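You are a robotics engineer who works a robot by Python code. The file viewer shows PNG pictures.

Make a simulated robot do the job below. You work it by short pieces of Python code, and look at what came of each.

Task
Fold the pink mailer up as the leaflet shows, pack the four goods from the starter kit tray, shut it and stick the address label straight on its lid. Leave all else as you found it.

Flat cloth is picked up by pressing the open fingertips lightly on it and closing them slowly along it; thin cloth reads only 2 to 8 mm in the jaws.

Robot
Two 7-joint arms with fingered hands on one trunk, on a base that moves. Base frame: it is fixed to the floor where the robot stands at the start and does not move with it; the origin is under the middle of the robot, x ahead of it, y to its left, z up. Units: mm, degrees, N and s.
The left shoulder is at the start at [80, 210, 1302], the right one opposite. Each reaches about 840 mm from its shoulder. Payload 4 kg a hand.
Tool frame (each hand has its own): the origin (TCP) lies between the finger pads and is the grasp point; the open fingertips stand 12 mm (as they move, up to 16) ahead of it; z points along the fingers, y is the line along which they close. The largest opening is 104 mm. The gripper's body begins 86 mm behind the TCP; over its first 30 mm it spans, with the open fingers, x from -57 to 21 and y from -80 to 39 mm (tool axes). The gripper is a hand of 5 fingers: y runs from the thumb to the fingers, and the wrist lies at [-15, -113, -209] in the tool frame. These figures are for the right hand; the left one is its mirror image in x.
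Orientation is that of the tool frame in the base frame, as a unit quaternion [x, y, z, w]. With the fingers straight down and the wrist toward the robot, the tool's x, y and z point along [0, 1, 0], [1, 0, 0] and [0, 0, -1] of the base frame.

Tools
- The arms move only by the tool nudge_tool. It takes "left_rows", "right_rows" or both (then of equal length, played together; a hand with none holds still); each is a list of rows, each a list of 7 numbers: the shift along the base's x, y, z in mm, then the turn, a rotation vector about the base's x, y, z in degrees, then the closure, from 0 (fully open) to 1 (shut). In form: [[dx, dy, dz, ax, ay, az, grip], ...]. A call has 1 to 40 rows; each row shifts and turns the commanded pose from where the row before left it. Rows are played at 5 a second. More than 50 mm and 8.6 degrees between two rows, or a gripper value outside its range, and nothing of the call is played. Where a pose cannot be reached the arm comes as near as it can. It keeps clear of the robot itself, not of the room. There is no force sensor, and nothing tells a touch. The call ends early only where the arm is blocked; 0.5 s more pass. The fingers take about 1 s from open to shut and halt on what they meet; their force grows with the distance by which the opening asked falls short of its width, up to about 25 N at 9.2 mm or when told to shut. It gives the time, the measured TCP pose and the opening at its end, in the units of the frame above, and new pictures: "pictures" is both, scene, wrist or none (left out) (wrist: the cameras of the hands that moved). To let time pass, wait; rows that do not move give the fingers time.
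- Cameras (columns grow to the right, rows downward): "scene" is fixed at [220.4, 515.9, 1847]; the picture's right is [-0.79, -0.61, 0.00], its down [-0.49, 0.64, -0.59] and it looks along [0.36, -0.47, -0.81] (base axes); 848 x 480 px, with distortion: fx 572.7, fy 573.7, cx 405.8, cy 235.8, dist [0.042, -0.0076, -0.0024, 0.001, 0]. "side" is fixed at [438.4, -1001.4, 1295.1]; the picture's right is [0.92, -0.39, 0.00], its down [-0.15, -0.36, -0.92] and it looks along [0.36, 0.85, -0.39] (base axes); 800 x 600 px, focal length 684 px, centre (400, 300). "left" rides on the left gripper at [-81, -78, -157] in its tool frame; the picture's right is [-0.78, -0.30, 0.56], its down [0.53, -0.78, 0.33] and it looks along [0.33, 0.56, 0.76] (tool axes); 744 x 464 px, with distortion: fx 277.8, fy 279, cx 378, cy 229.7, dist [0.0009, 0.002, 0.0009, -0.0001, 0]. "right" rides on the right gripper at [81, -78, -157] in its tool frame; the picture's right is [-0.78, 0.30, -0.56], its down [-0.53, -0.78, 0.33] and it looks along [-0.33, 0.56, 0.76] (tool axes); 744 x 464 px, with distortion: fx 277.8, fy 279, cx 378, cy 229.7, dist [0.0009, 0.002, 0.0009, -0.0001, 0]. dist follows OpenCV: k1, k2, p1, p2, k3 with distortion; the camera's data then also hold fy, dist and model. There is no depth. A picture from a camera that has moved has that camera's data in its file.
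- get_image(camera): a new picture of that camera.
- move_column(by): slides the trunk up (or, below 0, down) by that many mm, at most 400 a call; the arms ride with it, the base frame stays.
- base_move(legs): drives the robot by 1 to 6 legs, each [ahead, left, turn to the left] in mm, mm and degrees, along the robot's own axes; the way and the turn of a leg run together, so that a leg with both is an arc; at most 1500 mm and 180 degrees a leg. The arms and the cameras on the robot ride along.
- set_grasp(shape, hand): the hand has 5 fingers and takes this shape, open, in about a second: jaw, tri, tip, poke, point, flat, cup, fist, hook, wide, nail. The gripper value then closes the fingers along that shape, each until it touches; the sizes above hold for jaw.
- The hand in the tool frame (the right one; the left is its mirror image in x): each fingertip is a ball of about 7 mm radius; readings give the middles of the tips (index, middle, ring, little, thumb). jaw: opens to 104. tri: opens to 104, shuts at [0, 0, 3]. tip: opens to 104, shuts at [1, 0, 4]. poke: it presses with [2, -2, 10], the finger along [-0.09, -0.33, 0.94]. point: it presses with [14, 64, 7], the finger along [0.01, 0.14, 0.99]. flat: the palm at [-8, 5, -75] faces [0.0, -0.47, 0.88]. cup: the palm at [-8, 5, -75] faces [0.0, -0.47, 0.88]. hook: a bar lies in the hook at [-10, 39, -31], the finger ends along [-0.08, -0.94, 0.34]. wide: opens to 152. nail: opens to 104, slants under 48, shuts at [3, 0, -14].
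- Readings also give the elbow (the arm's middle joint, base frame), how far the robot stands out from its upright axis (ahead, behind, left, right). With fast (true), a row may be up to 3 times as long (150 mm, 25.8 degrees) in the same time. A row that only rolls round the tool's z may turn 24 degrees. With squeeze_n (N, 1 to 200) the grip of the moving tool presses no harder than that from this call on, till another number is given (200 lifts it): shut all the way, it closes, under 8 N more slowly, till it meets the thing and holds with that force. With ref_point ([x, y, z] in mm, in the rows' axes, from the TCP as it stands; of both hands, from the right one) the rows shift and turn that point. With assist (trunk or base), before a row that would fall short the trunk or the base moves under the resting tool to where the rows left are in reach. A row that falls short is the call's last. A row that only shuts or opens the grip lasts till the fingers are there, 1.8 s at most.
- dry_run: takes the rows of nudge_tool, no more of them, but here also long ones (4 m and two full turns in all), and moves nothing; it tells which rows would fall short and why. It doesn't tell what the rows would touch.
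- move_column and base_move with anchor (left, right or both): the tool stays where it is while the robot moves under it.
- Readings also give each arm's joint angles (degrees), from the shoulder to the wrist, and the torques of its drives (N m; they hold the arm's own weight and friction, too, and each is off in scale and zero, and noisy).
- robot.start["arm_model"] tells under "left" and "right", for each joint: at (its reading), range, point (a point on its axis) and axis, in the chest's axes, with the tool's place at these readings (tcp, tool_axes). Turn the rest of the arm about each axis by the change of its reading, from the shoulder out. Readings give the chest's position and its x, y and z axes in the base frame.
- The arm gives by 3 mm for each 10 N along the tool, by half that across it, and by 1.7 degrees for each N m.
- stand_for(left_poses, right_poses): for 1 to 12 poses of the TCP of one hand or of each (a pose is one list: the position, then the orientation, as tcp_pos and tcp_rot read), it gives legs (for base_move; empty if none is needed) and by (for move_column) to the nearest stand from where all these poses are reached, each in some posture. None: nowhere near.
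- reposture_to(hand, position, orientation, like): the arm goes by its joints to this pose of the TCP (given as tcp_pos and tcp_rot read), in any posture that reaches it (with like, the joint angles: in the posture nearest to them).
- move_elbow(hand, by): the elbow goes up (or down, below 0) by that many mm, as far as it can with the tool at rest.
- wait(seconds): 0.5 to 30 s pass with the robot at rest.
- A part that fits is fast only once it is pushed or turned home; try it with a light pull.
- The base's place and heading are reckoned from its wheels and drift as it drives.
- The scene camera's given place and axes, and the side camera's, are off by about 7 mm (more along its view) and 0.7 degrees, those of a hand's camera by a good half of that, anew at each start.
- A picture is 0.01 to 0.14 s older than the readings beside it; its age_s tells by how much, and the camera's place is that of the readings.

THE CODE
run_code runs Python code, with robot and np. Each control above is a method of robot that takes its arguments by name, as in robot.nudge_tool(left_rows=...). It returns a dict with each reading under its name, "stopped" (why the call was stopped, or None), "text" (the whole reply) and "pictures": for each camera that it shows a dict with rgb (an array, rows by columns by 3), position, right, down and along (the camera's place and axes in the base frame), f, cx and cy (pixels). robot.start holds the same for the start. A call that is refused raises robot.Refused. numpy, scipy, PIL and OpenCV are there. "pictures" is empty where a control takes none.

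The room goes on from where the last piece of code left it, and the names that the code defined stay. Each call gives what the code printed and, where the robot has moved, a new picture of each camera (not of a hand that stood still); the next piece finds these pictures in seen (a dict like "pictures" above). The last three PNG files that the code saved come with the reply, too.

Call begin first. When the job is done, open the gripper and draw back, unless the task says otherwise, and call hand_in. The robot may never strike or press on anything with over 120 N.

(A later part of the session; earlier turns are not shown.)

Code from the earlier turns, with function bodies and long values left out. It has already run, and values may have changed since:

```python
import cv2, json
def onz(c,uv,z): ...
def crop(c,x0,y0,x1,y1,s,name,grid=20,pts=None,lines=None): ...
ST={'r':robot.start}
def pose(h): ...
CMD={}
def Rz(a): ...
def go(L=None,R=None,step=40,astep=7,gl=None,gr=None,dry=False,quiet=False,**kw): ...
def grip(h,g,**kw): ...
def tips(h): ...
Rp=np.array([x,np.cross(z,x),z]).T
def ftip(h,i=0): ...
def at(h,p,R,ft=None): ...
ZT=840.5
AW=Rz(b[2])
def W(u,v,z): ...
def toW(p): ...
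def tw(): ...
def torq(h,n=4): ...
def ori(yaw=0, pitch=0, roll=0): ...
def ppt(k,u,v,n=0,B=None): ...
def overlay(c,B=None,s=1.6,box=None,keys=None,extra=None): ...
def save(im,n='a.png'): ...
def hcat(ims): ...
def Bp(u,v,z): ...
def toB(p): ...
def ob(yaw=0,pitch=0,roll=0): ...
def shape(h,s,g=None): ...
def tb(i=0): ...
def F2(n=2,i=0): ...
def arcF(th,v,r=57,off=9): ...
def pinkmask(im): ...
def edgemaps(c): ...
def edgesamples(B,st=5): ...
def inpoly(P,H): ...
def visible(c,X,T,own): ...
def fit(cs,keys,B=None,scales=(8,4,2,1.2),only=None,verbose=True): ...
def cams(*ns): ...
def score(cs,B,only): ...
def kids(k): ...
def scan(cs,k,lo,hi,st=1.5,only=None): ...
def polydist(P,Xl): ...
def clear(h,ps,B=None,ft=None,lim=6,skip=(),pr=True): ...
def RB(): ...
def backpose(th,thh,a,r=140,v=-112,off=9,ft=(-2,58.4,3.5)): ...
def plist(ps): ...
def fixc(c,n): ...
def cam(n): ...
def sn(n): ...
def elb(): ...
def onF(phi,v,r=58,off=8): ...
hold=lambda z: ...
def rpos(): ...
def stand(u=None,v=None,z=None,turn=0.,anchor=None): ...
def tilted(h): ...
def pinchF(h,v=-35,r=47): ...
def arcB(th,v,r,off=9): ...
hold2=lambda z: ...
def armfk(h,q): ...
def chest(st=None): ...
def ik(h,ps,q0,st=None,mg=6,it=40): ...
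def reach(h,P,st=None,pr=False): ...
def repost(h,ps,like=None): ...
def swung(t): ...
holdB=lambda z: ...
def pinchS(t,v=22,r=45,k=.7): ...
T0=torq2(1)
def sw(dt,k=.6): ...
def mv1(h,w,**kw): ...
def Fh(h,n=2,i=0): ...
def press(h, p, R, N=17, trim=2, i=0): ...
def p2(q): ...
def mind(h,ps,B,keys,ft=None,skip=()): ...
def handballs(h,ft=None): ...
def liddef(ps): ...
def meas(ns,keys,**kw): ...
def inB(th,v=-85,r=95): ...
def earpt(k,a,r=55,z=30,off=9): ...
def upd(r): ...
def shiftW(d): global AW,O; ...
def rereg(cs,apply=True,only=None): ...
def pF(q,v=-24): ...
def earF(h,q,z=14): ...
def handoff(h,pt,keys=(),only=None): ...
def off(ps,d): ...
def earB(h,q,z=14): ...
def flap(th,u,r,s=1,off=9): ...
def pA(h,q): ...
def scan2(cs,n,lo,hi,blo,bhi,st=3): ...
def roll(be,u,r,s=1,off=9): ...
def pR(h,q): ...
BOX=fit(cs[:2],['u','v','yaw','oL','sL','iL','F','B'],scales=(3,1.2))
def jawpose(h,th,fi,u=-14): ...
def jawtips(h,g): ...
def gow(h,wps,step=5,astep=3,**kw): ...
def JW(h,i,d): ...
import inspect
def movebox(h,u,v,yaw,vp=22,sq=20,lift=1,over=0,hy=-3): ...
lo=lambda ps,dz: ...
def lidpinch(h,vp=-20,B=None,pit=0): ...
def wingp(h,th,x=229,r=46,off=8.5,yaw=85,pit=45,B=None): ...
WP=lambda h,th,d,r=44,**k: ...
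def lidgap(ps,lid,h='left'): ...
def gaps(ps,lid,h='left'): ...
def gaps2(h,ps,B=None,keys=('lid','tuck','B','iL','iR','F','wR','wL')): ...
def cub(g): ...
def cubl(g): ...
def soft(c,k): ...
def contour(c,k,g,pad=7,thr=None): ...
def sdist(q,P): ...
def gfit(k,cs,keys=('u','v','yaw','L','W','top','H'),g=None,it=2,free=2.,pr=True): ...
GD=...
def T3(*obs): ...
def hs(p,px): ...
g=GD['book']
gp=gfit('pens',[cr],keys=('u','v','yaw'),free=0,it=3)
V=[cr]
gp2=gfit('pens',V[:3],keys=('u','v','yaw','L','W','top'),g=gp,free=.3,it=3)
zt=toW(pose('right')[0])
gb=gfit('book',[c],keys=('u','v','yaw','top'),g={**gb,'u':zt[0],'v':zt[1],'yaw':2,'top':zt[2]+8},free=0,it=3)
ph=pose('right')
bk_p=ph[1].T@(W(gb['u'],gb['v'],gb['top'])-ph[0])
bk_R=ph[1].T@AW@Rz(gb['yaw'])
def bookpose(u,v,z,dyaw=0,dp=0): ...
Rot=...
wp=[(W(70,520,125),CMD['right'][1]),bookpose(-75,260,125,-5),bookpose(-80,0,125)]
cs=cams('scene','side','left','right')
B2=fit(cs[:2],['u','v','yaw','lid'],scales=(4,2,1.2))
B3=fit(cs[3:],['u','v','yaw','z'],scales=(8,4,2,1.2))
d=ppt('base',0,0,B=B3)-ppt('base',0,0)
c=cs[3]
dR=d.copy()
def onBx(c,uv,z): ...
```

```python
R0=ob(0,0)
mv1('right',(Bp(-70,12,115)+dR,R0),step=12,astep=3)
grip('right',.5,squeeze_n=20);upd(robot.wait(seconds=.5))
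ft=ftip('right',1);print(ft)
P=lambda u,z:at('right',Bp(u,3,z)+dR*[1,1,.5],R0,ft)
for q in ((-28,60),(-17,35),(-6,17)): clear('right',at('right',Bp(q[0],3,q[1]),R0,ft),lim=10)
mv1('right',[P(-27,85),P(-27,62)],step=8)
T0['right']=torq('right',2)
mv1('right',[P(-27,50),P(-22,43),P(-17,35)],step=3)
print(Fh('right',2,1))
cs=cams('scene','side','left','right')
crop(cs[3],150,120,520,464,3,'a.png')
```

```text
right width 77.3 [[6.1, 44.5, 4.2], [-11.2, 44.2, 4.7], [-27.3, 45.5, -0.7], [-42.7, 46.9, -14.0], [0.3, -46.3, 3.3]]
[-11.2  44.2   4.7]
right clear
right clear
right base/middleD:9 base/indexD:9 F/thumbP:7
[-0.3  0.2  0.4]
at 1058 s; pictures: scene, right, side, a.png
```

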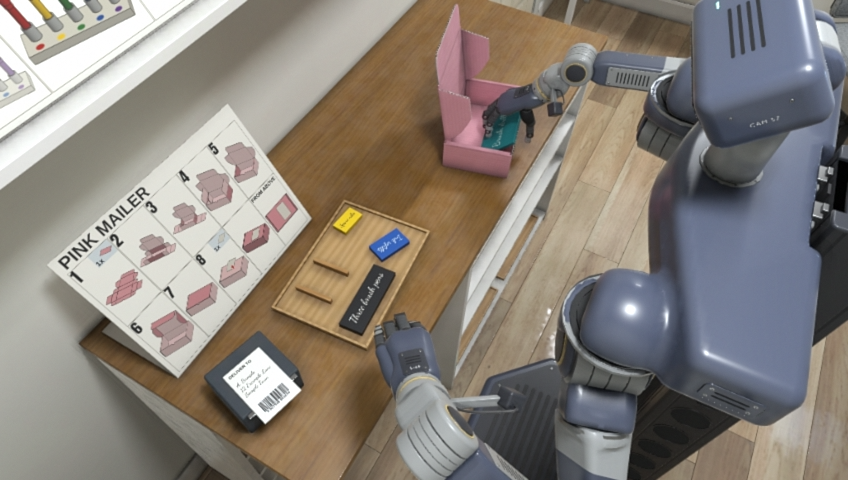

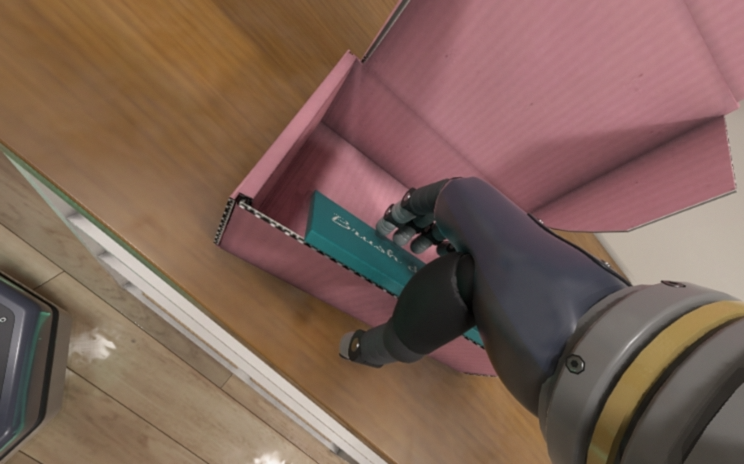

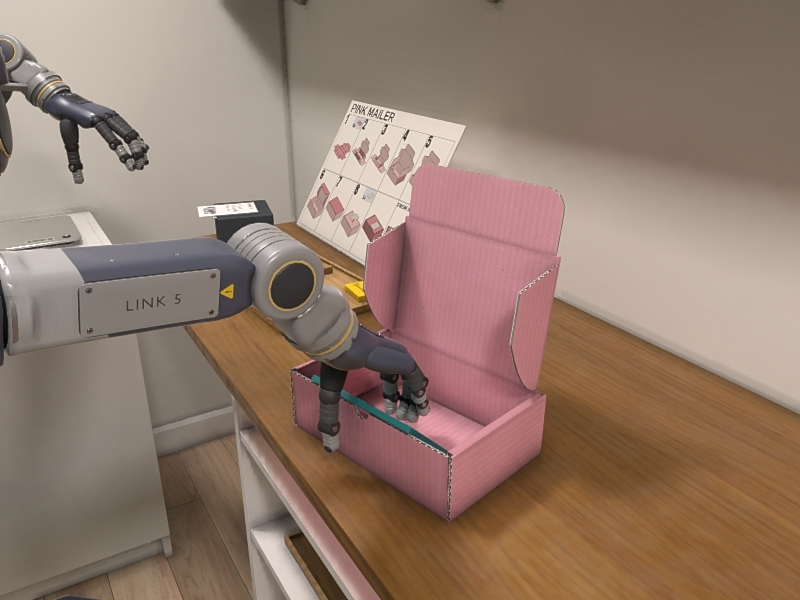

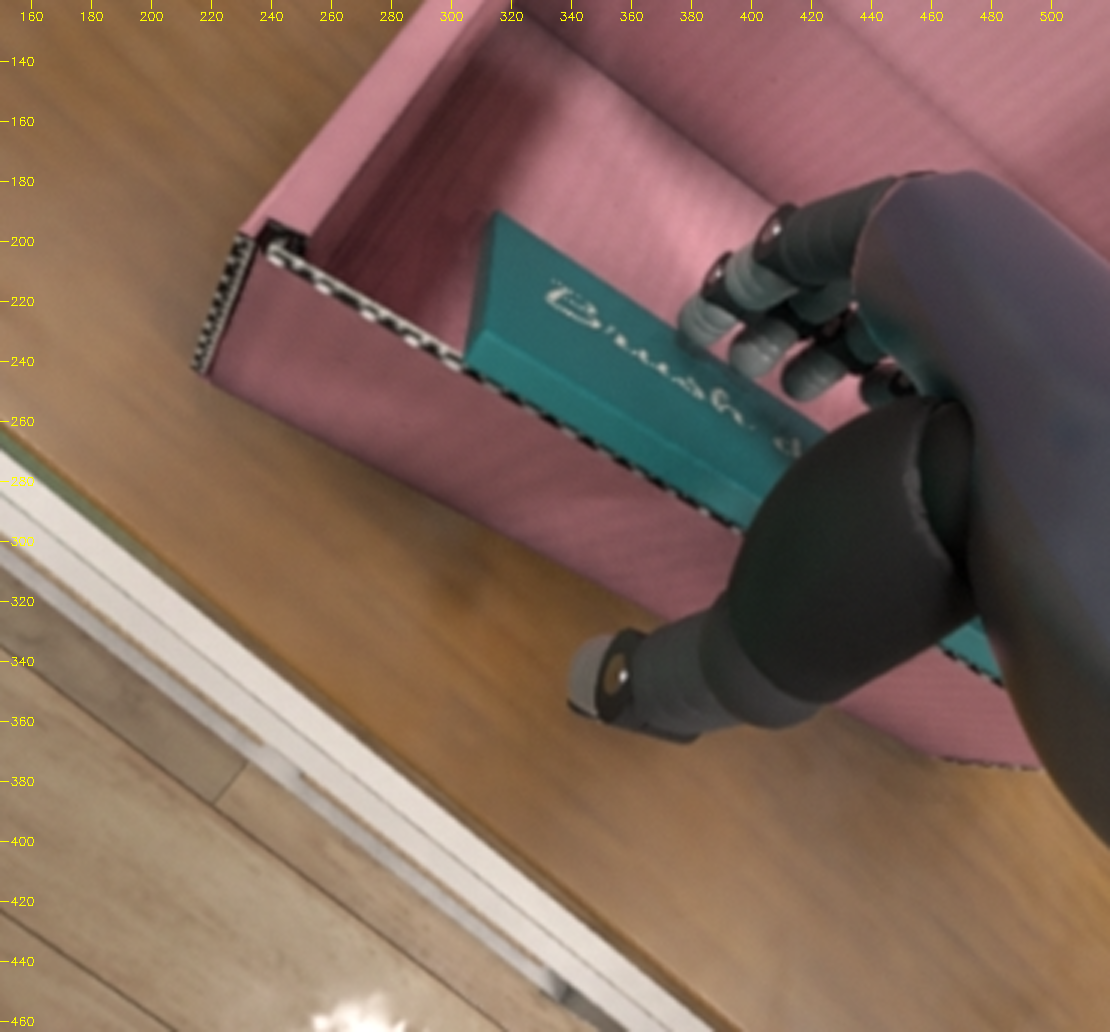

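```python
dR=handoff('right',(-20,0))
c=cs[3];print('low-left',onBx(c,(315,190),6),'top-left',onBx(c,(311,229),76),toB(tips('right')[1])-dR@RB())
P=lambda u,z:at('right',Bp(u,3,z)+dR,R0,ft)
mv1('right',[P(-22,52),P(-32,58)],step=5)
T0['right']=torq('right',2)
z=58
for i in range(8):
    z-=2.5;mv1('right',P(-32,z),step=3,check=False);F=Fh('right',2,1);print(z,F)
    if F[2]<-1.2: break
cs=cams('scene','side','left','right')
crop(cs[3],150,120,520,464,3,'a.png')
```

```text
{'u': -36.5, 'v': -13.6, 'yaw': 13.9, 'z': -6.6} med 0.77 [324]
offset right [ -1.3 -12.9  -7.6]
low-left [ 1.3 78.2  6. ] top-left [-68.6  77.6  76. ] [-14.1   1.6  41.8]
55.5 [-0.2 -0.   0.3]
53.0 [ 0.2  0.2 -0.5]
50.5 [-1.1  0.1 -1.4]
at 1070 s; pictures: scene, right, side, a.png
```

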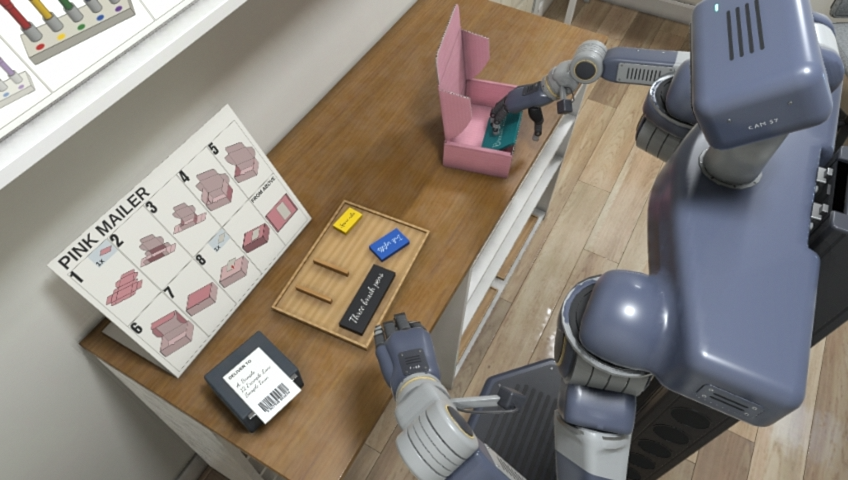

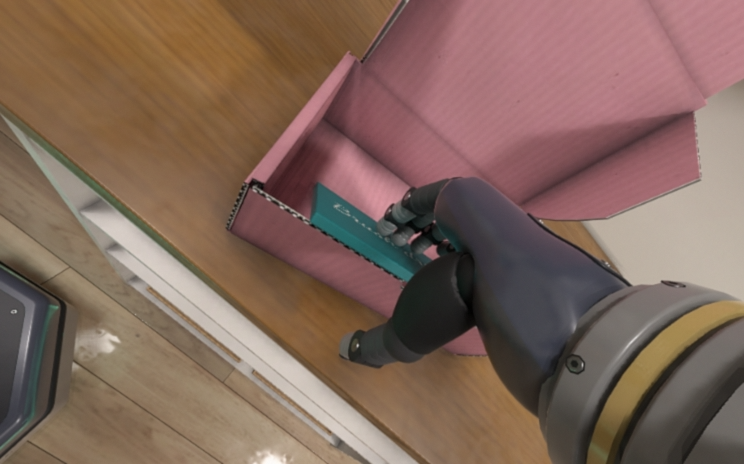

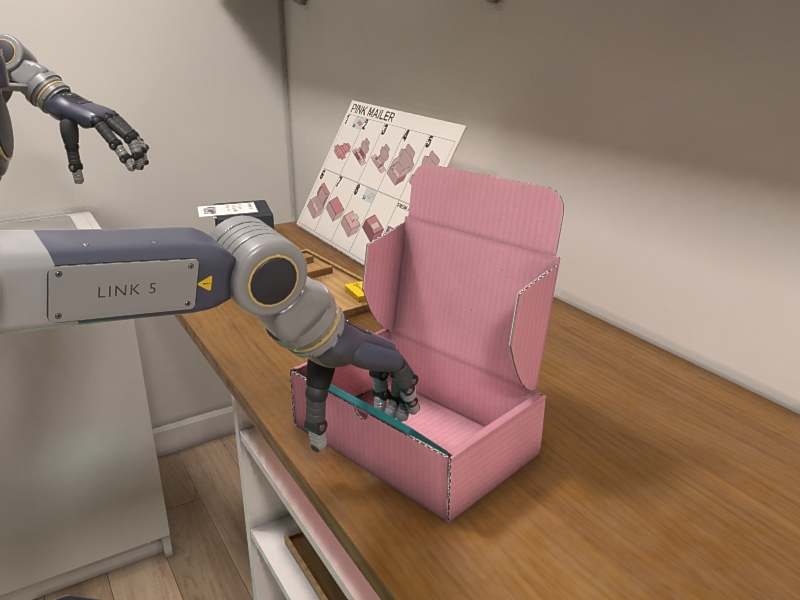

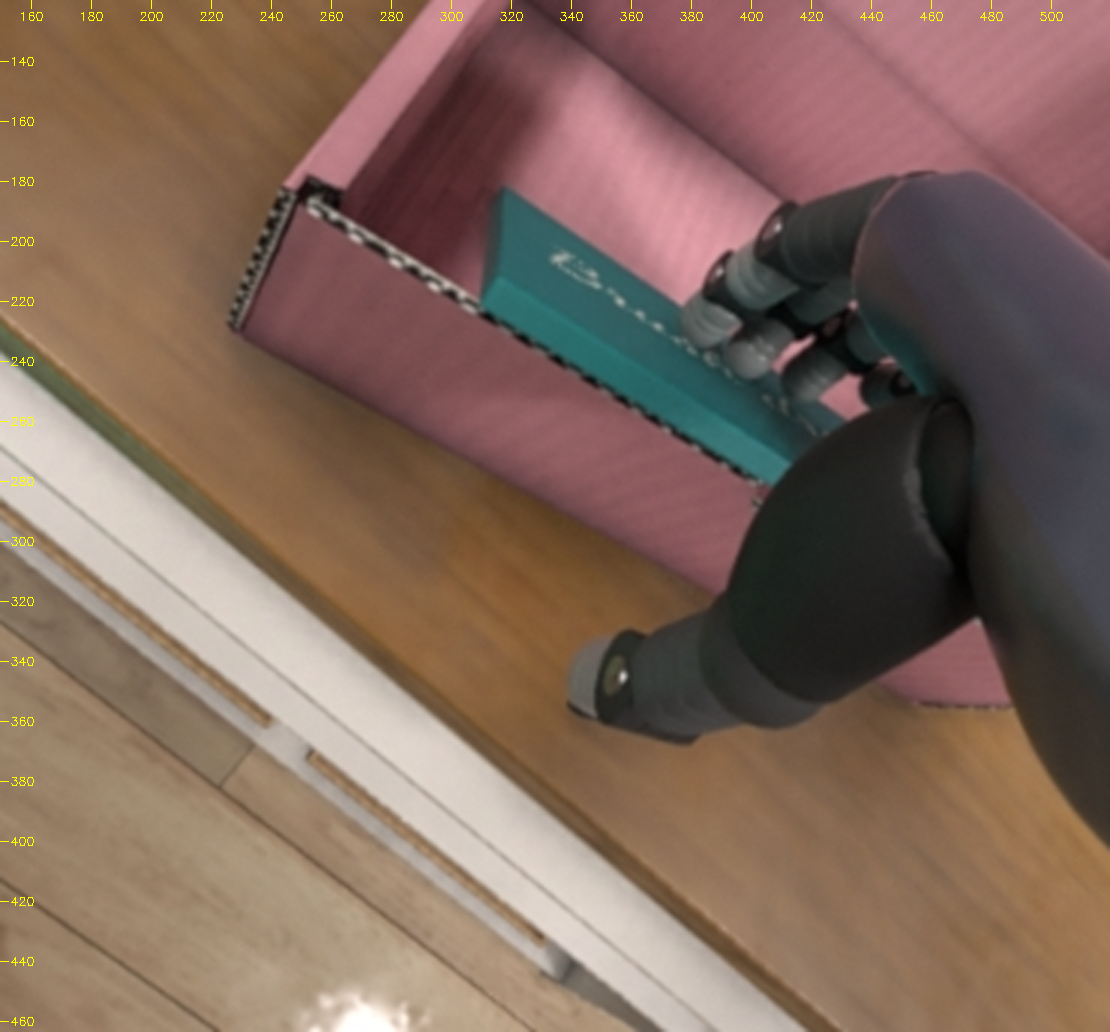

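```python
for q in ((-30.5,45),(-28,38),(-25,30)):
    mv1('right',P(*q),step=3,check=False);F=Fh('right',2,1);print(q,F)
    if F[2]<-12: break
cs=cams('scene','side','left','right')
crop(cs[3],150,120,520,464,3,'a.png')
```

```text
(-30.5, 45) [-1.9 -0.2 -2.6]
(-28, 38) [-2.7 -0.6 -5.4]
(-25, 30) [-3.6 -0.9 -8.2]
at 1078 s; pictures: scene, right, side, a.png
```

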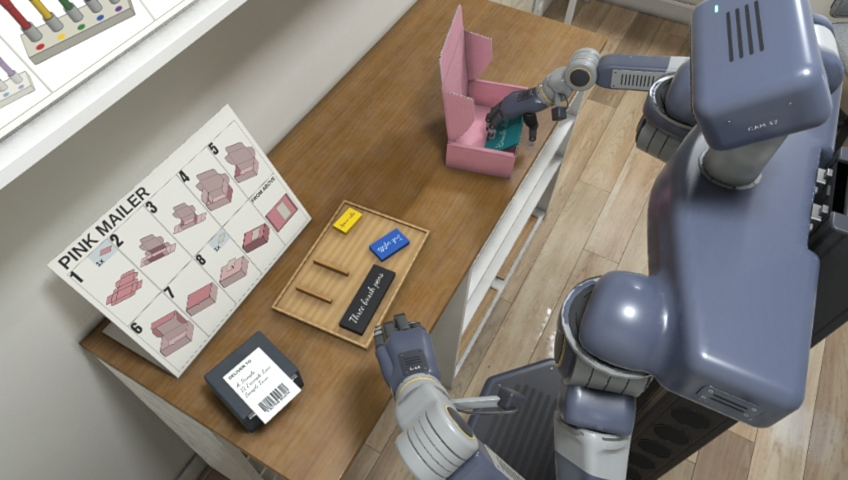

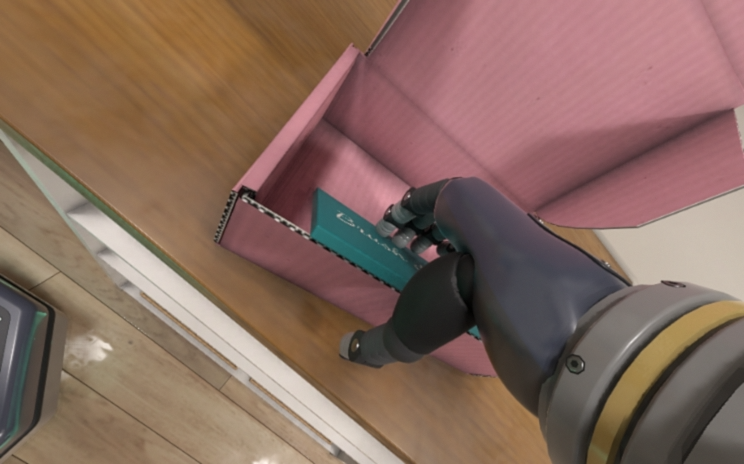

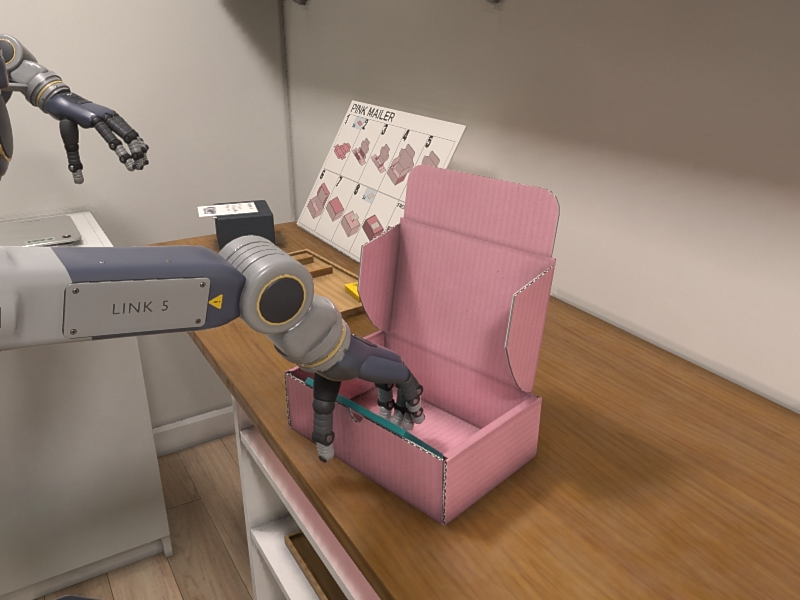

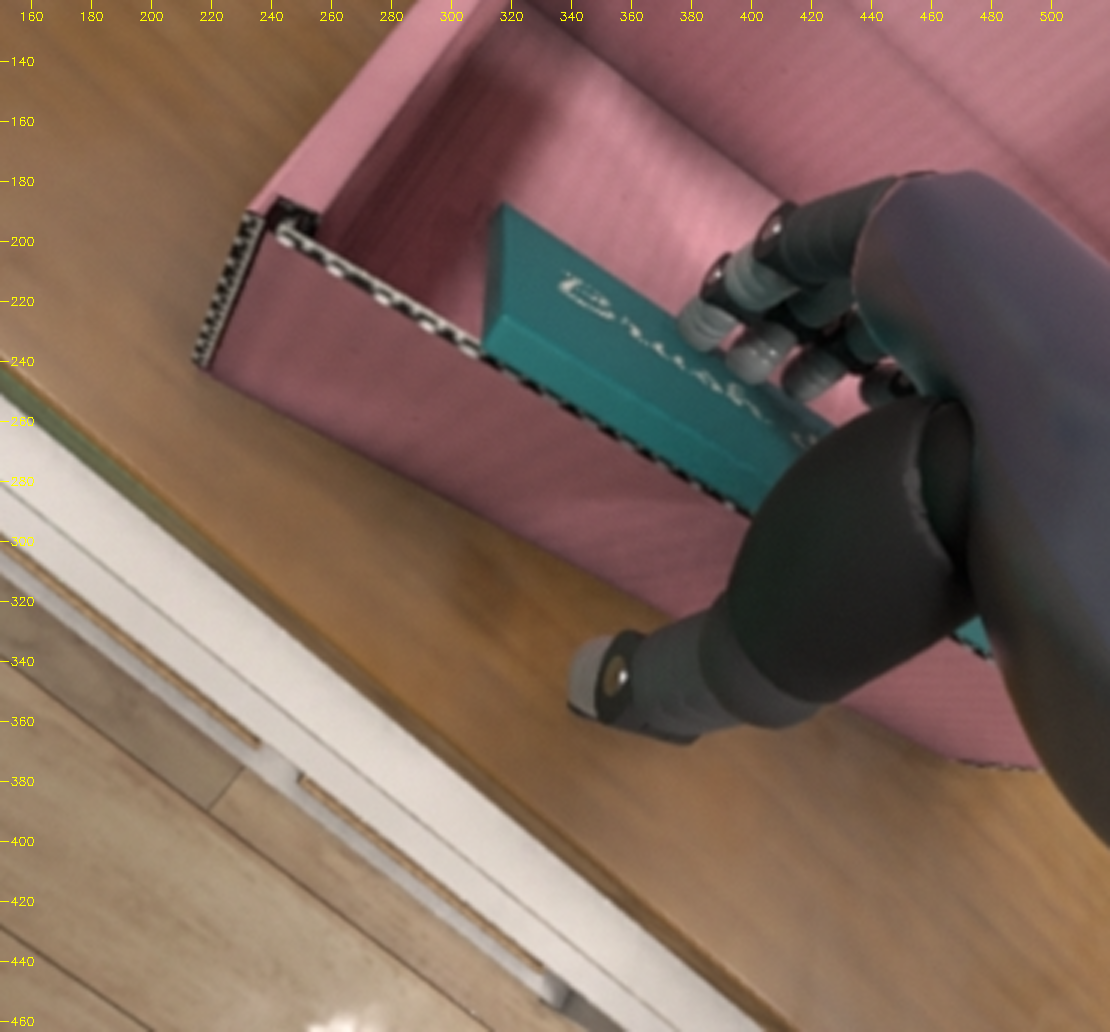

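```python
mv1('right',[P(-20,50),P(-15,85)],step=8)
upd(robot.wait(seconds=.5))
cs=cams('scene','side','left','right')
BOX.update(fit(cs[:2],['u','v','yaw','lid'],scales=(6,4,2,1.2)))
dR=handoff('right',(-72,0))
th=ftip('right',4);TP=lambda u,z:at('right',Bp(u,0,z)+dR,ob(0,0),th)
mv1('right',[TP(-92,88),TP(-92,78)],step=6)
upd(robot.wait(seconds=.5))
print(toB(tips('right')[4])-dR@RB())
cs=cams('scene','side','left','right')
crop(cs[3],200,170,520,464,3,'a.png');crop(cs[1],280,330,480,480,5,'b.png')
```

```text
{'u': -48.0, 'v': -3.7, 'yaw': 14.6, 'lid': -10.5} med 1.08 [515, 609]
{'u': -45.9, 'v': -14.8, 'yaw': 14.5, 'z': -3.9} med 0.82 [375]
offset right [ -0.8 -11.3  -4.9]
[-91.1  -0.4  79.5]
at 1087 s; pictures: scene, right, side, a.png, b.png
```

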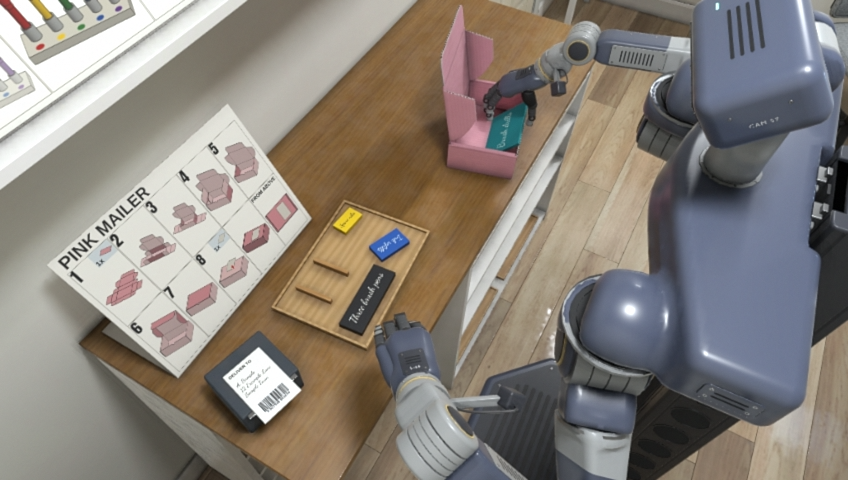

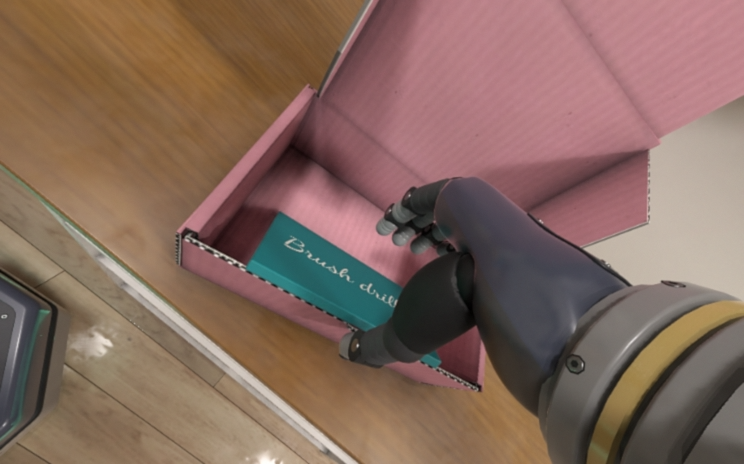

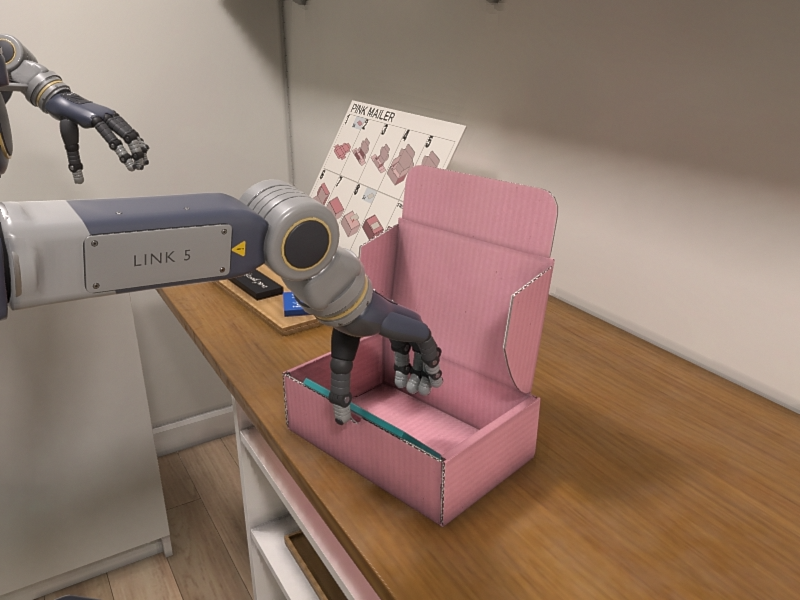

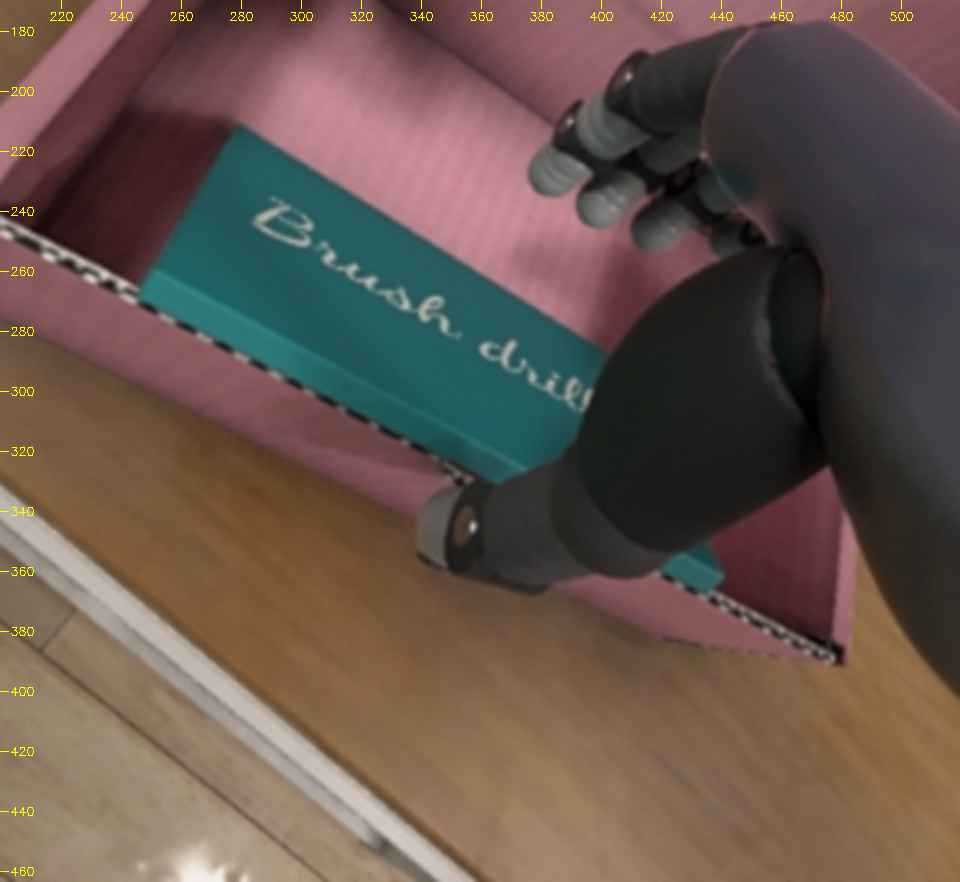

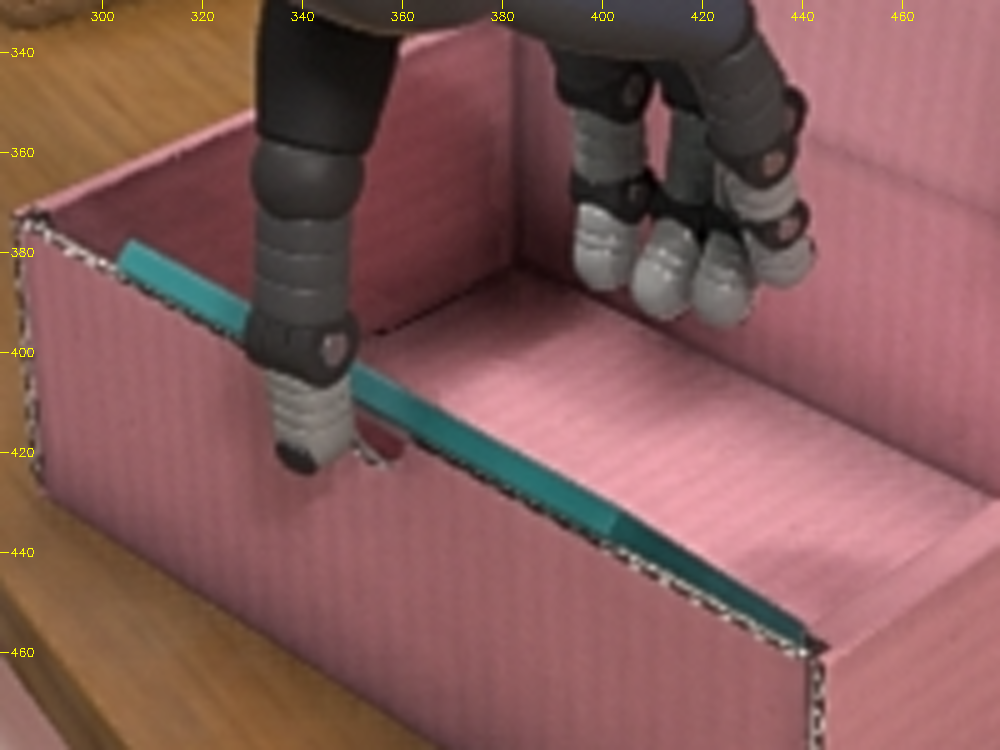

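```python
T0['right']=torq('right',2)
mv1('right',[TP(-80,77),TP(-66,77)],step=3)
print(Fh('right',2,4))
cs=cams('scene','side','left','right')
crop(cs[3],180,100,520,464,3,'a.png');crop(cs[1],280,330,480,480,5,'b.png')
```

```text
[ 0.3 -0.1  0.4]
at 1094 s; pictures: scene, right, side, a.png, b.png
```

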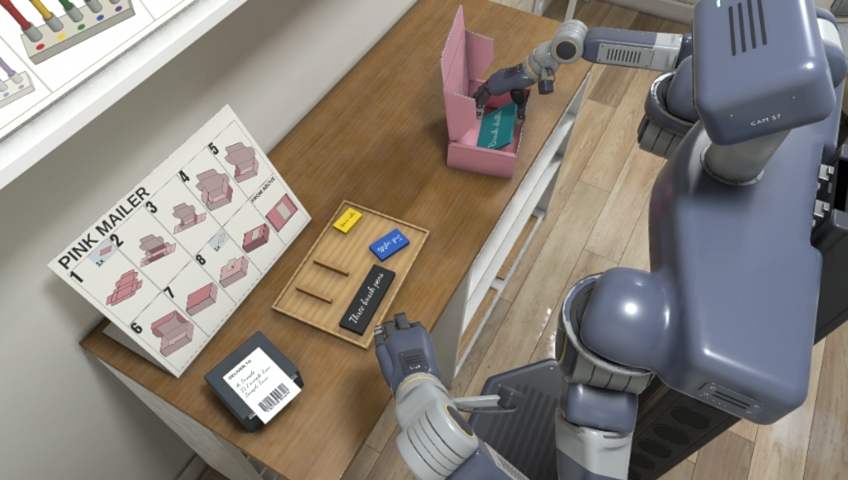

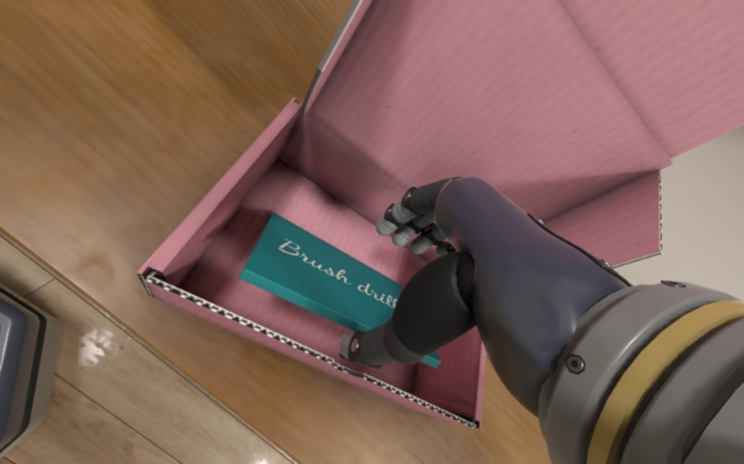

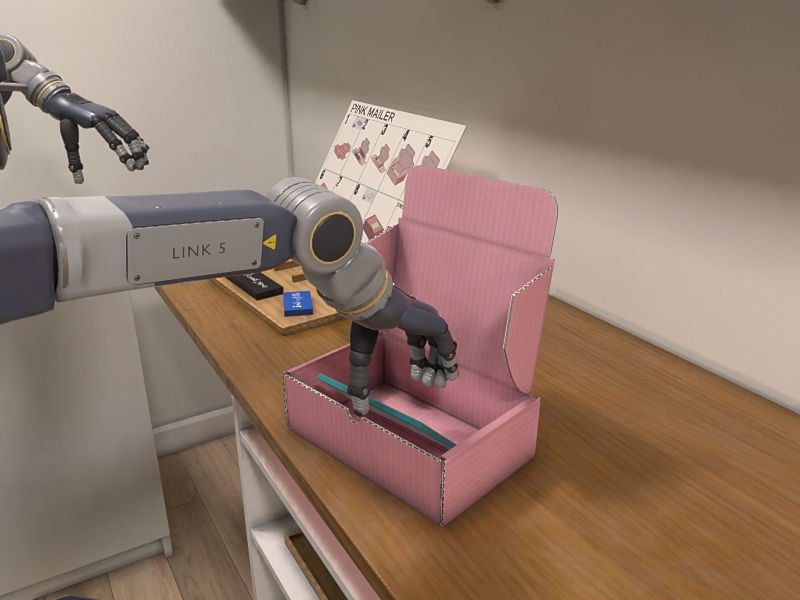

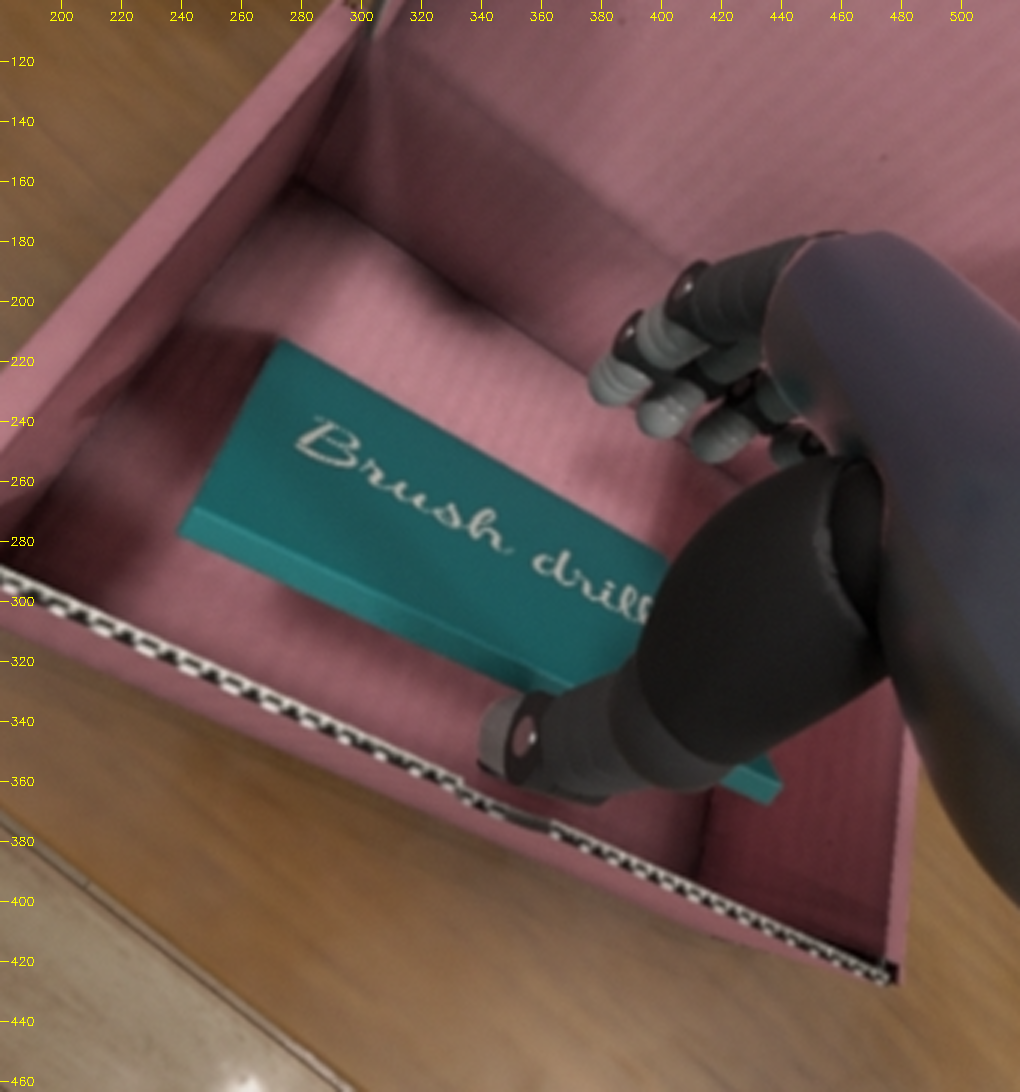

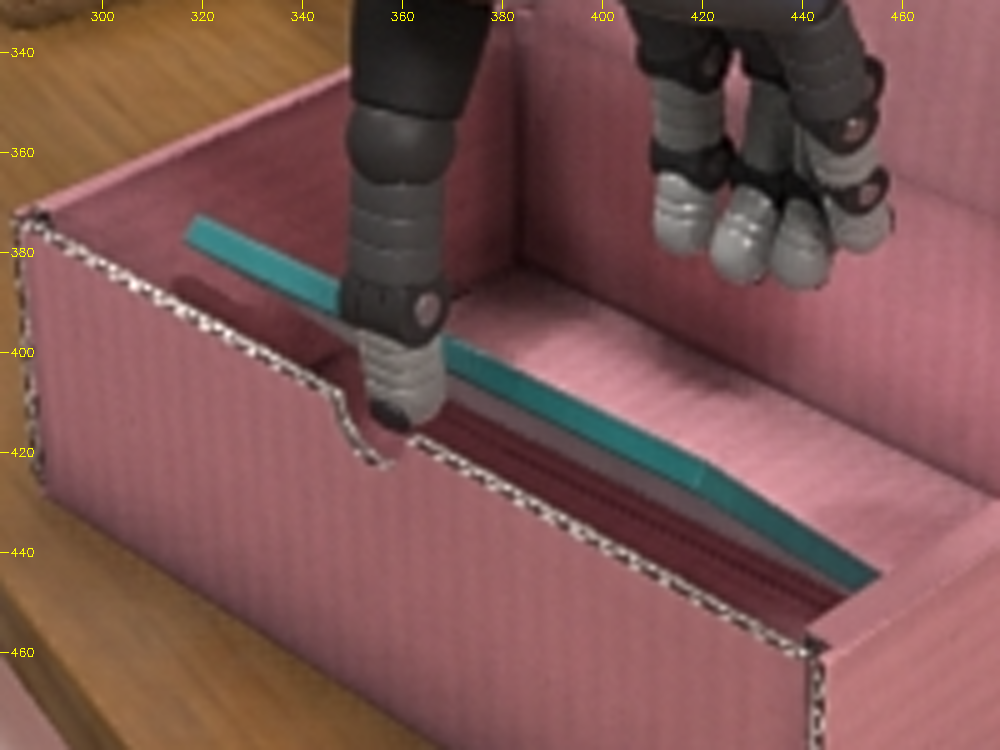

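```python
clear('right',at('right',Bp(-57,0,24),ob(0,0),th),lim=6)
mv1('right',[TP(-62,68),TP(-58,52),TP(-57,38),TP(-57,24)],step=3)
print(Fh('right',2,4))
c1=cam('right')
mv1('right',[TP(-59,26),TP(-59,45),TP(-55,100)],step=6)
upd(robot.wait(seconds=.5))
cs=cams('scene','side','left','right')
save(hcat([cv2.resize(c['rgb'][60:464,130:530],None,fx=2,fy=2,interpolation=cv2.INTER_CUBIC) for c in (c1,cs[3])]),'a.png')
```

```text
right F/thumbM:3
[-0.4  0.   1.2]
at 1106 s; pictures: scene, right, side, a.png
```

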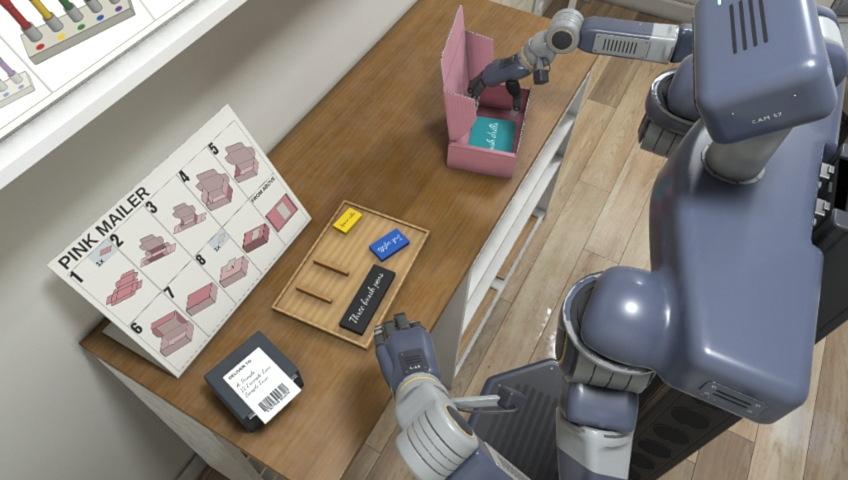

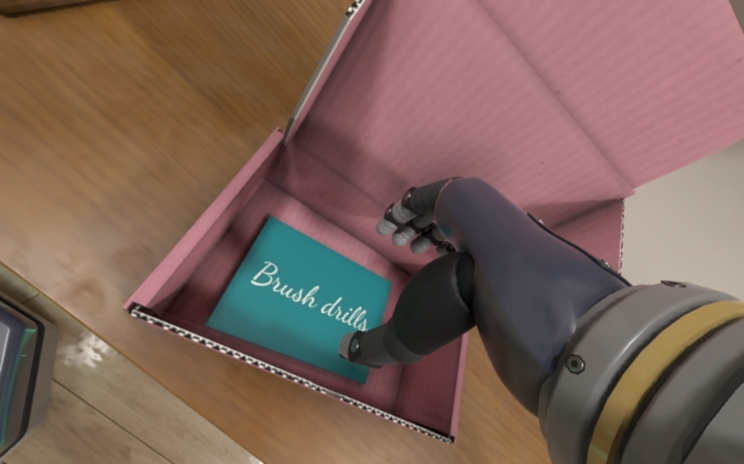

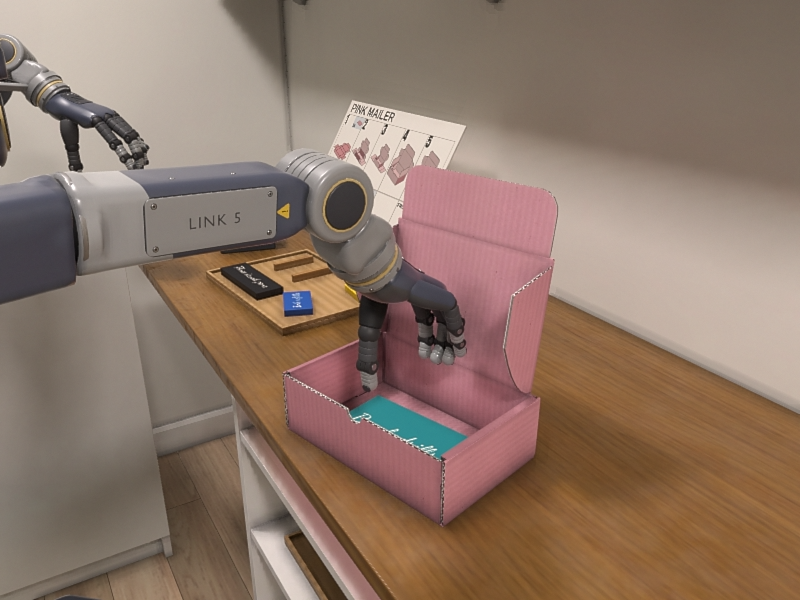

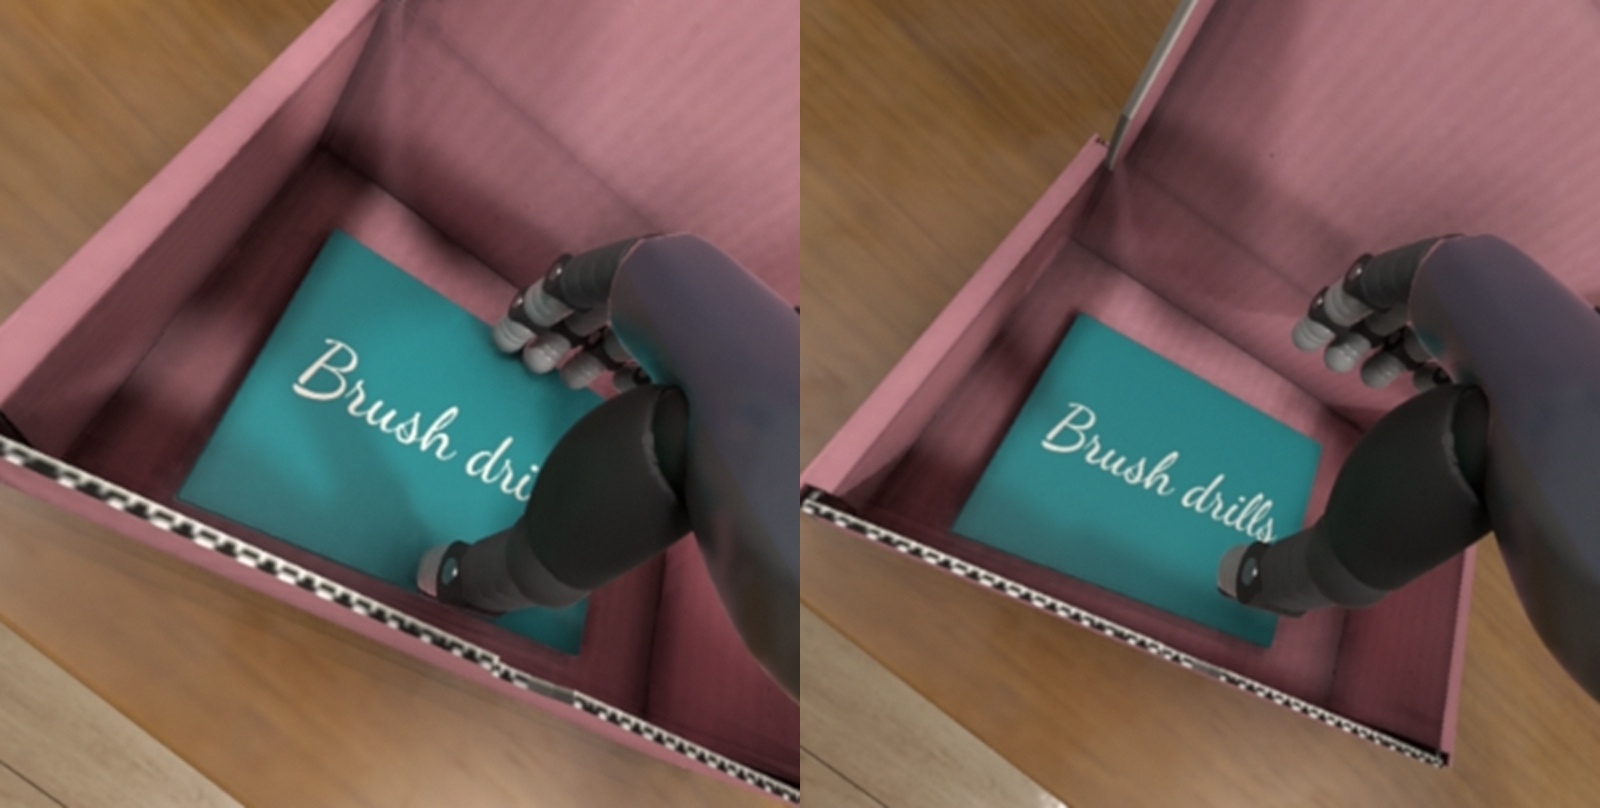

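```python
dBox=dR.copy()
bk=gfit('book',[cs[3]],keys=('u','v','yaw'),g={**GD['book'],'u':toW(Bp(-3,5,0)+dR)[0],'v':toW(Bp(-3,5,0)+dR)[1],'yaw':15,'top':3,'H':7},free=0,it=3)
print('book in box',toB(W(bk['u'],bk['v'],0))-dR@RB(),bk['yaw']-BOX['yaw'])
def soft(c,k):
    im=c['rgb'].astype('f4')+6;r,g,b=im[...,0],im[...,1],im[...,2];s=r+g+b
    if k=='book': return ((g+b)/2-r)/s
    if k=='ink': return (b-r)/s
    if k=='nibs': return ((r+g)/2-b)/s
    if k=='pens': return (b-r)/s
src=inspect.getsource(contour).replace("if k=='pens':","if k=='xx':");exec(src)
mv1('right',[(Bp(-85,0,125),ob(0,0)),(Bp(-85,230,125),ob(-5,0))],step=25,astep=5)
shape('right','jaw',.42)
g=GD['pens'];Rp=ori(4.3,0)
mv1('right',[(W(-25,470,75),Rp)],step=25,astep=5);upd(robot.wait(seconds=.5));V=[cam('right')]
mv1('right',[(W(-25,517,50),Rp)],step=12,astep=5);upd(robot.wait(seconds=.5));V.append(cam('right'))
gp={**g,'u':-25,'v':517,'top':11}
for c in V: gp=gfit('pens',[c],keys=('u','v','yaw'),g=gp,free=0,it=3)
gp2=gfit('pens',V,keys=('u','v','yaw','L','W','top'),g=gp,free=.3,it=3)
for i,c in enumerate(V): crop(c,60,100,560,464,2.4,'ab'[i]+'.png',lines=cubl(gp2))
```

```text
book {'u': -54.7, 'v': -7.5, 'yaw': 17.4} res 0.62 
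book in box [-6.7  9.2  4.9] 2.8375995117848323
right hand would fall short: row 13, 14 (row 13: the arm would meet the robot's body; short by 20.0 mm and 0.0 degrees; the last pose is in reach with the trunk moved by -100.0 mm; with assist the robot looks for a place from which the rows are in reach)
right fingertips at the last pose, as now bent (base frame): [[570.0, -199.0, 963.0], [576.0, -215.0, 963.0], [582.0, -230.0, 967.0], [588.0, -245.0, 981.0], [486.0, -234.0, 964.0]]
Traceback (most recent call last):
  File "code168", line 11, in <module>
    mv1('right',[(Bp(-85,0,125),ob(0,0)),(Bp(-85,230,125),ob(-5,0))],step=25,astep=5)
    ~~~^^^^^^^^^^^^^^^^^^^^^^^^^^^^^^^^^^^^^^^^^^^^^^^^^^^^^^^^^^^^^^^^^^^^^^^^^^^^^^
  File "code51", line 3, in mv1
    def mv1(h,w,**kw): mv(**{'L' if h=='left' else 'R':w},**kw)
                       ~~^^^^^^^^^^^^^^^^^^^^^^^^^^^^^^^^^^^^^^
  File "code25", line 9, in mv
    print(t[:900]);raise Halt('not in reach')
                   ^^^^^^^^^^^^^^^^^^^^^^^^^^
Halt: not in reach
at 1108 s; pictures: scene, side
```

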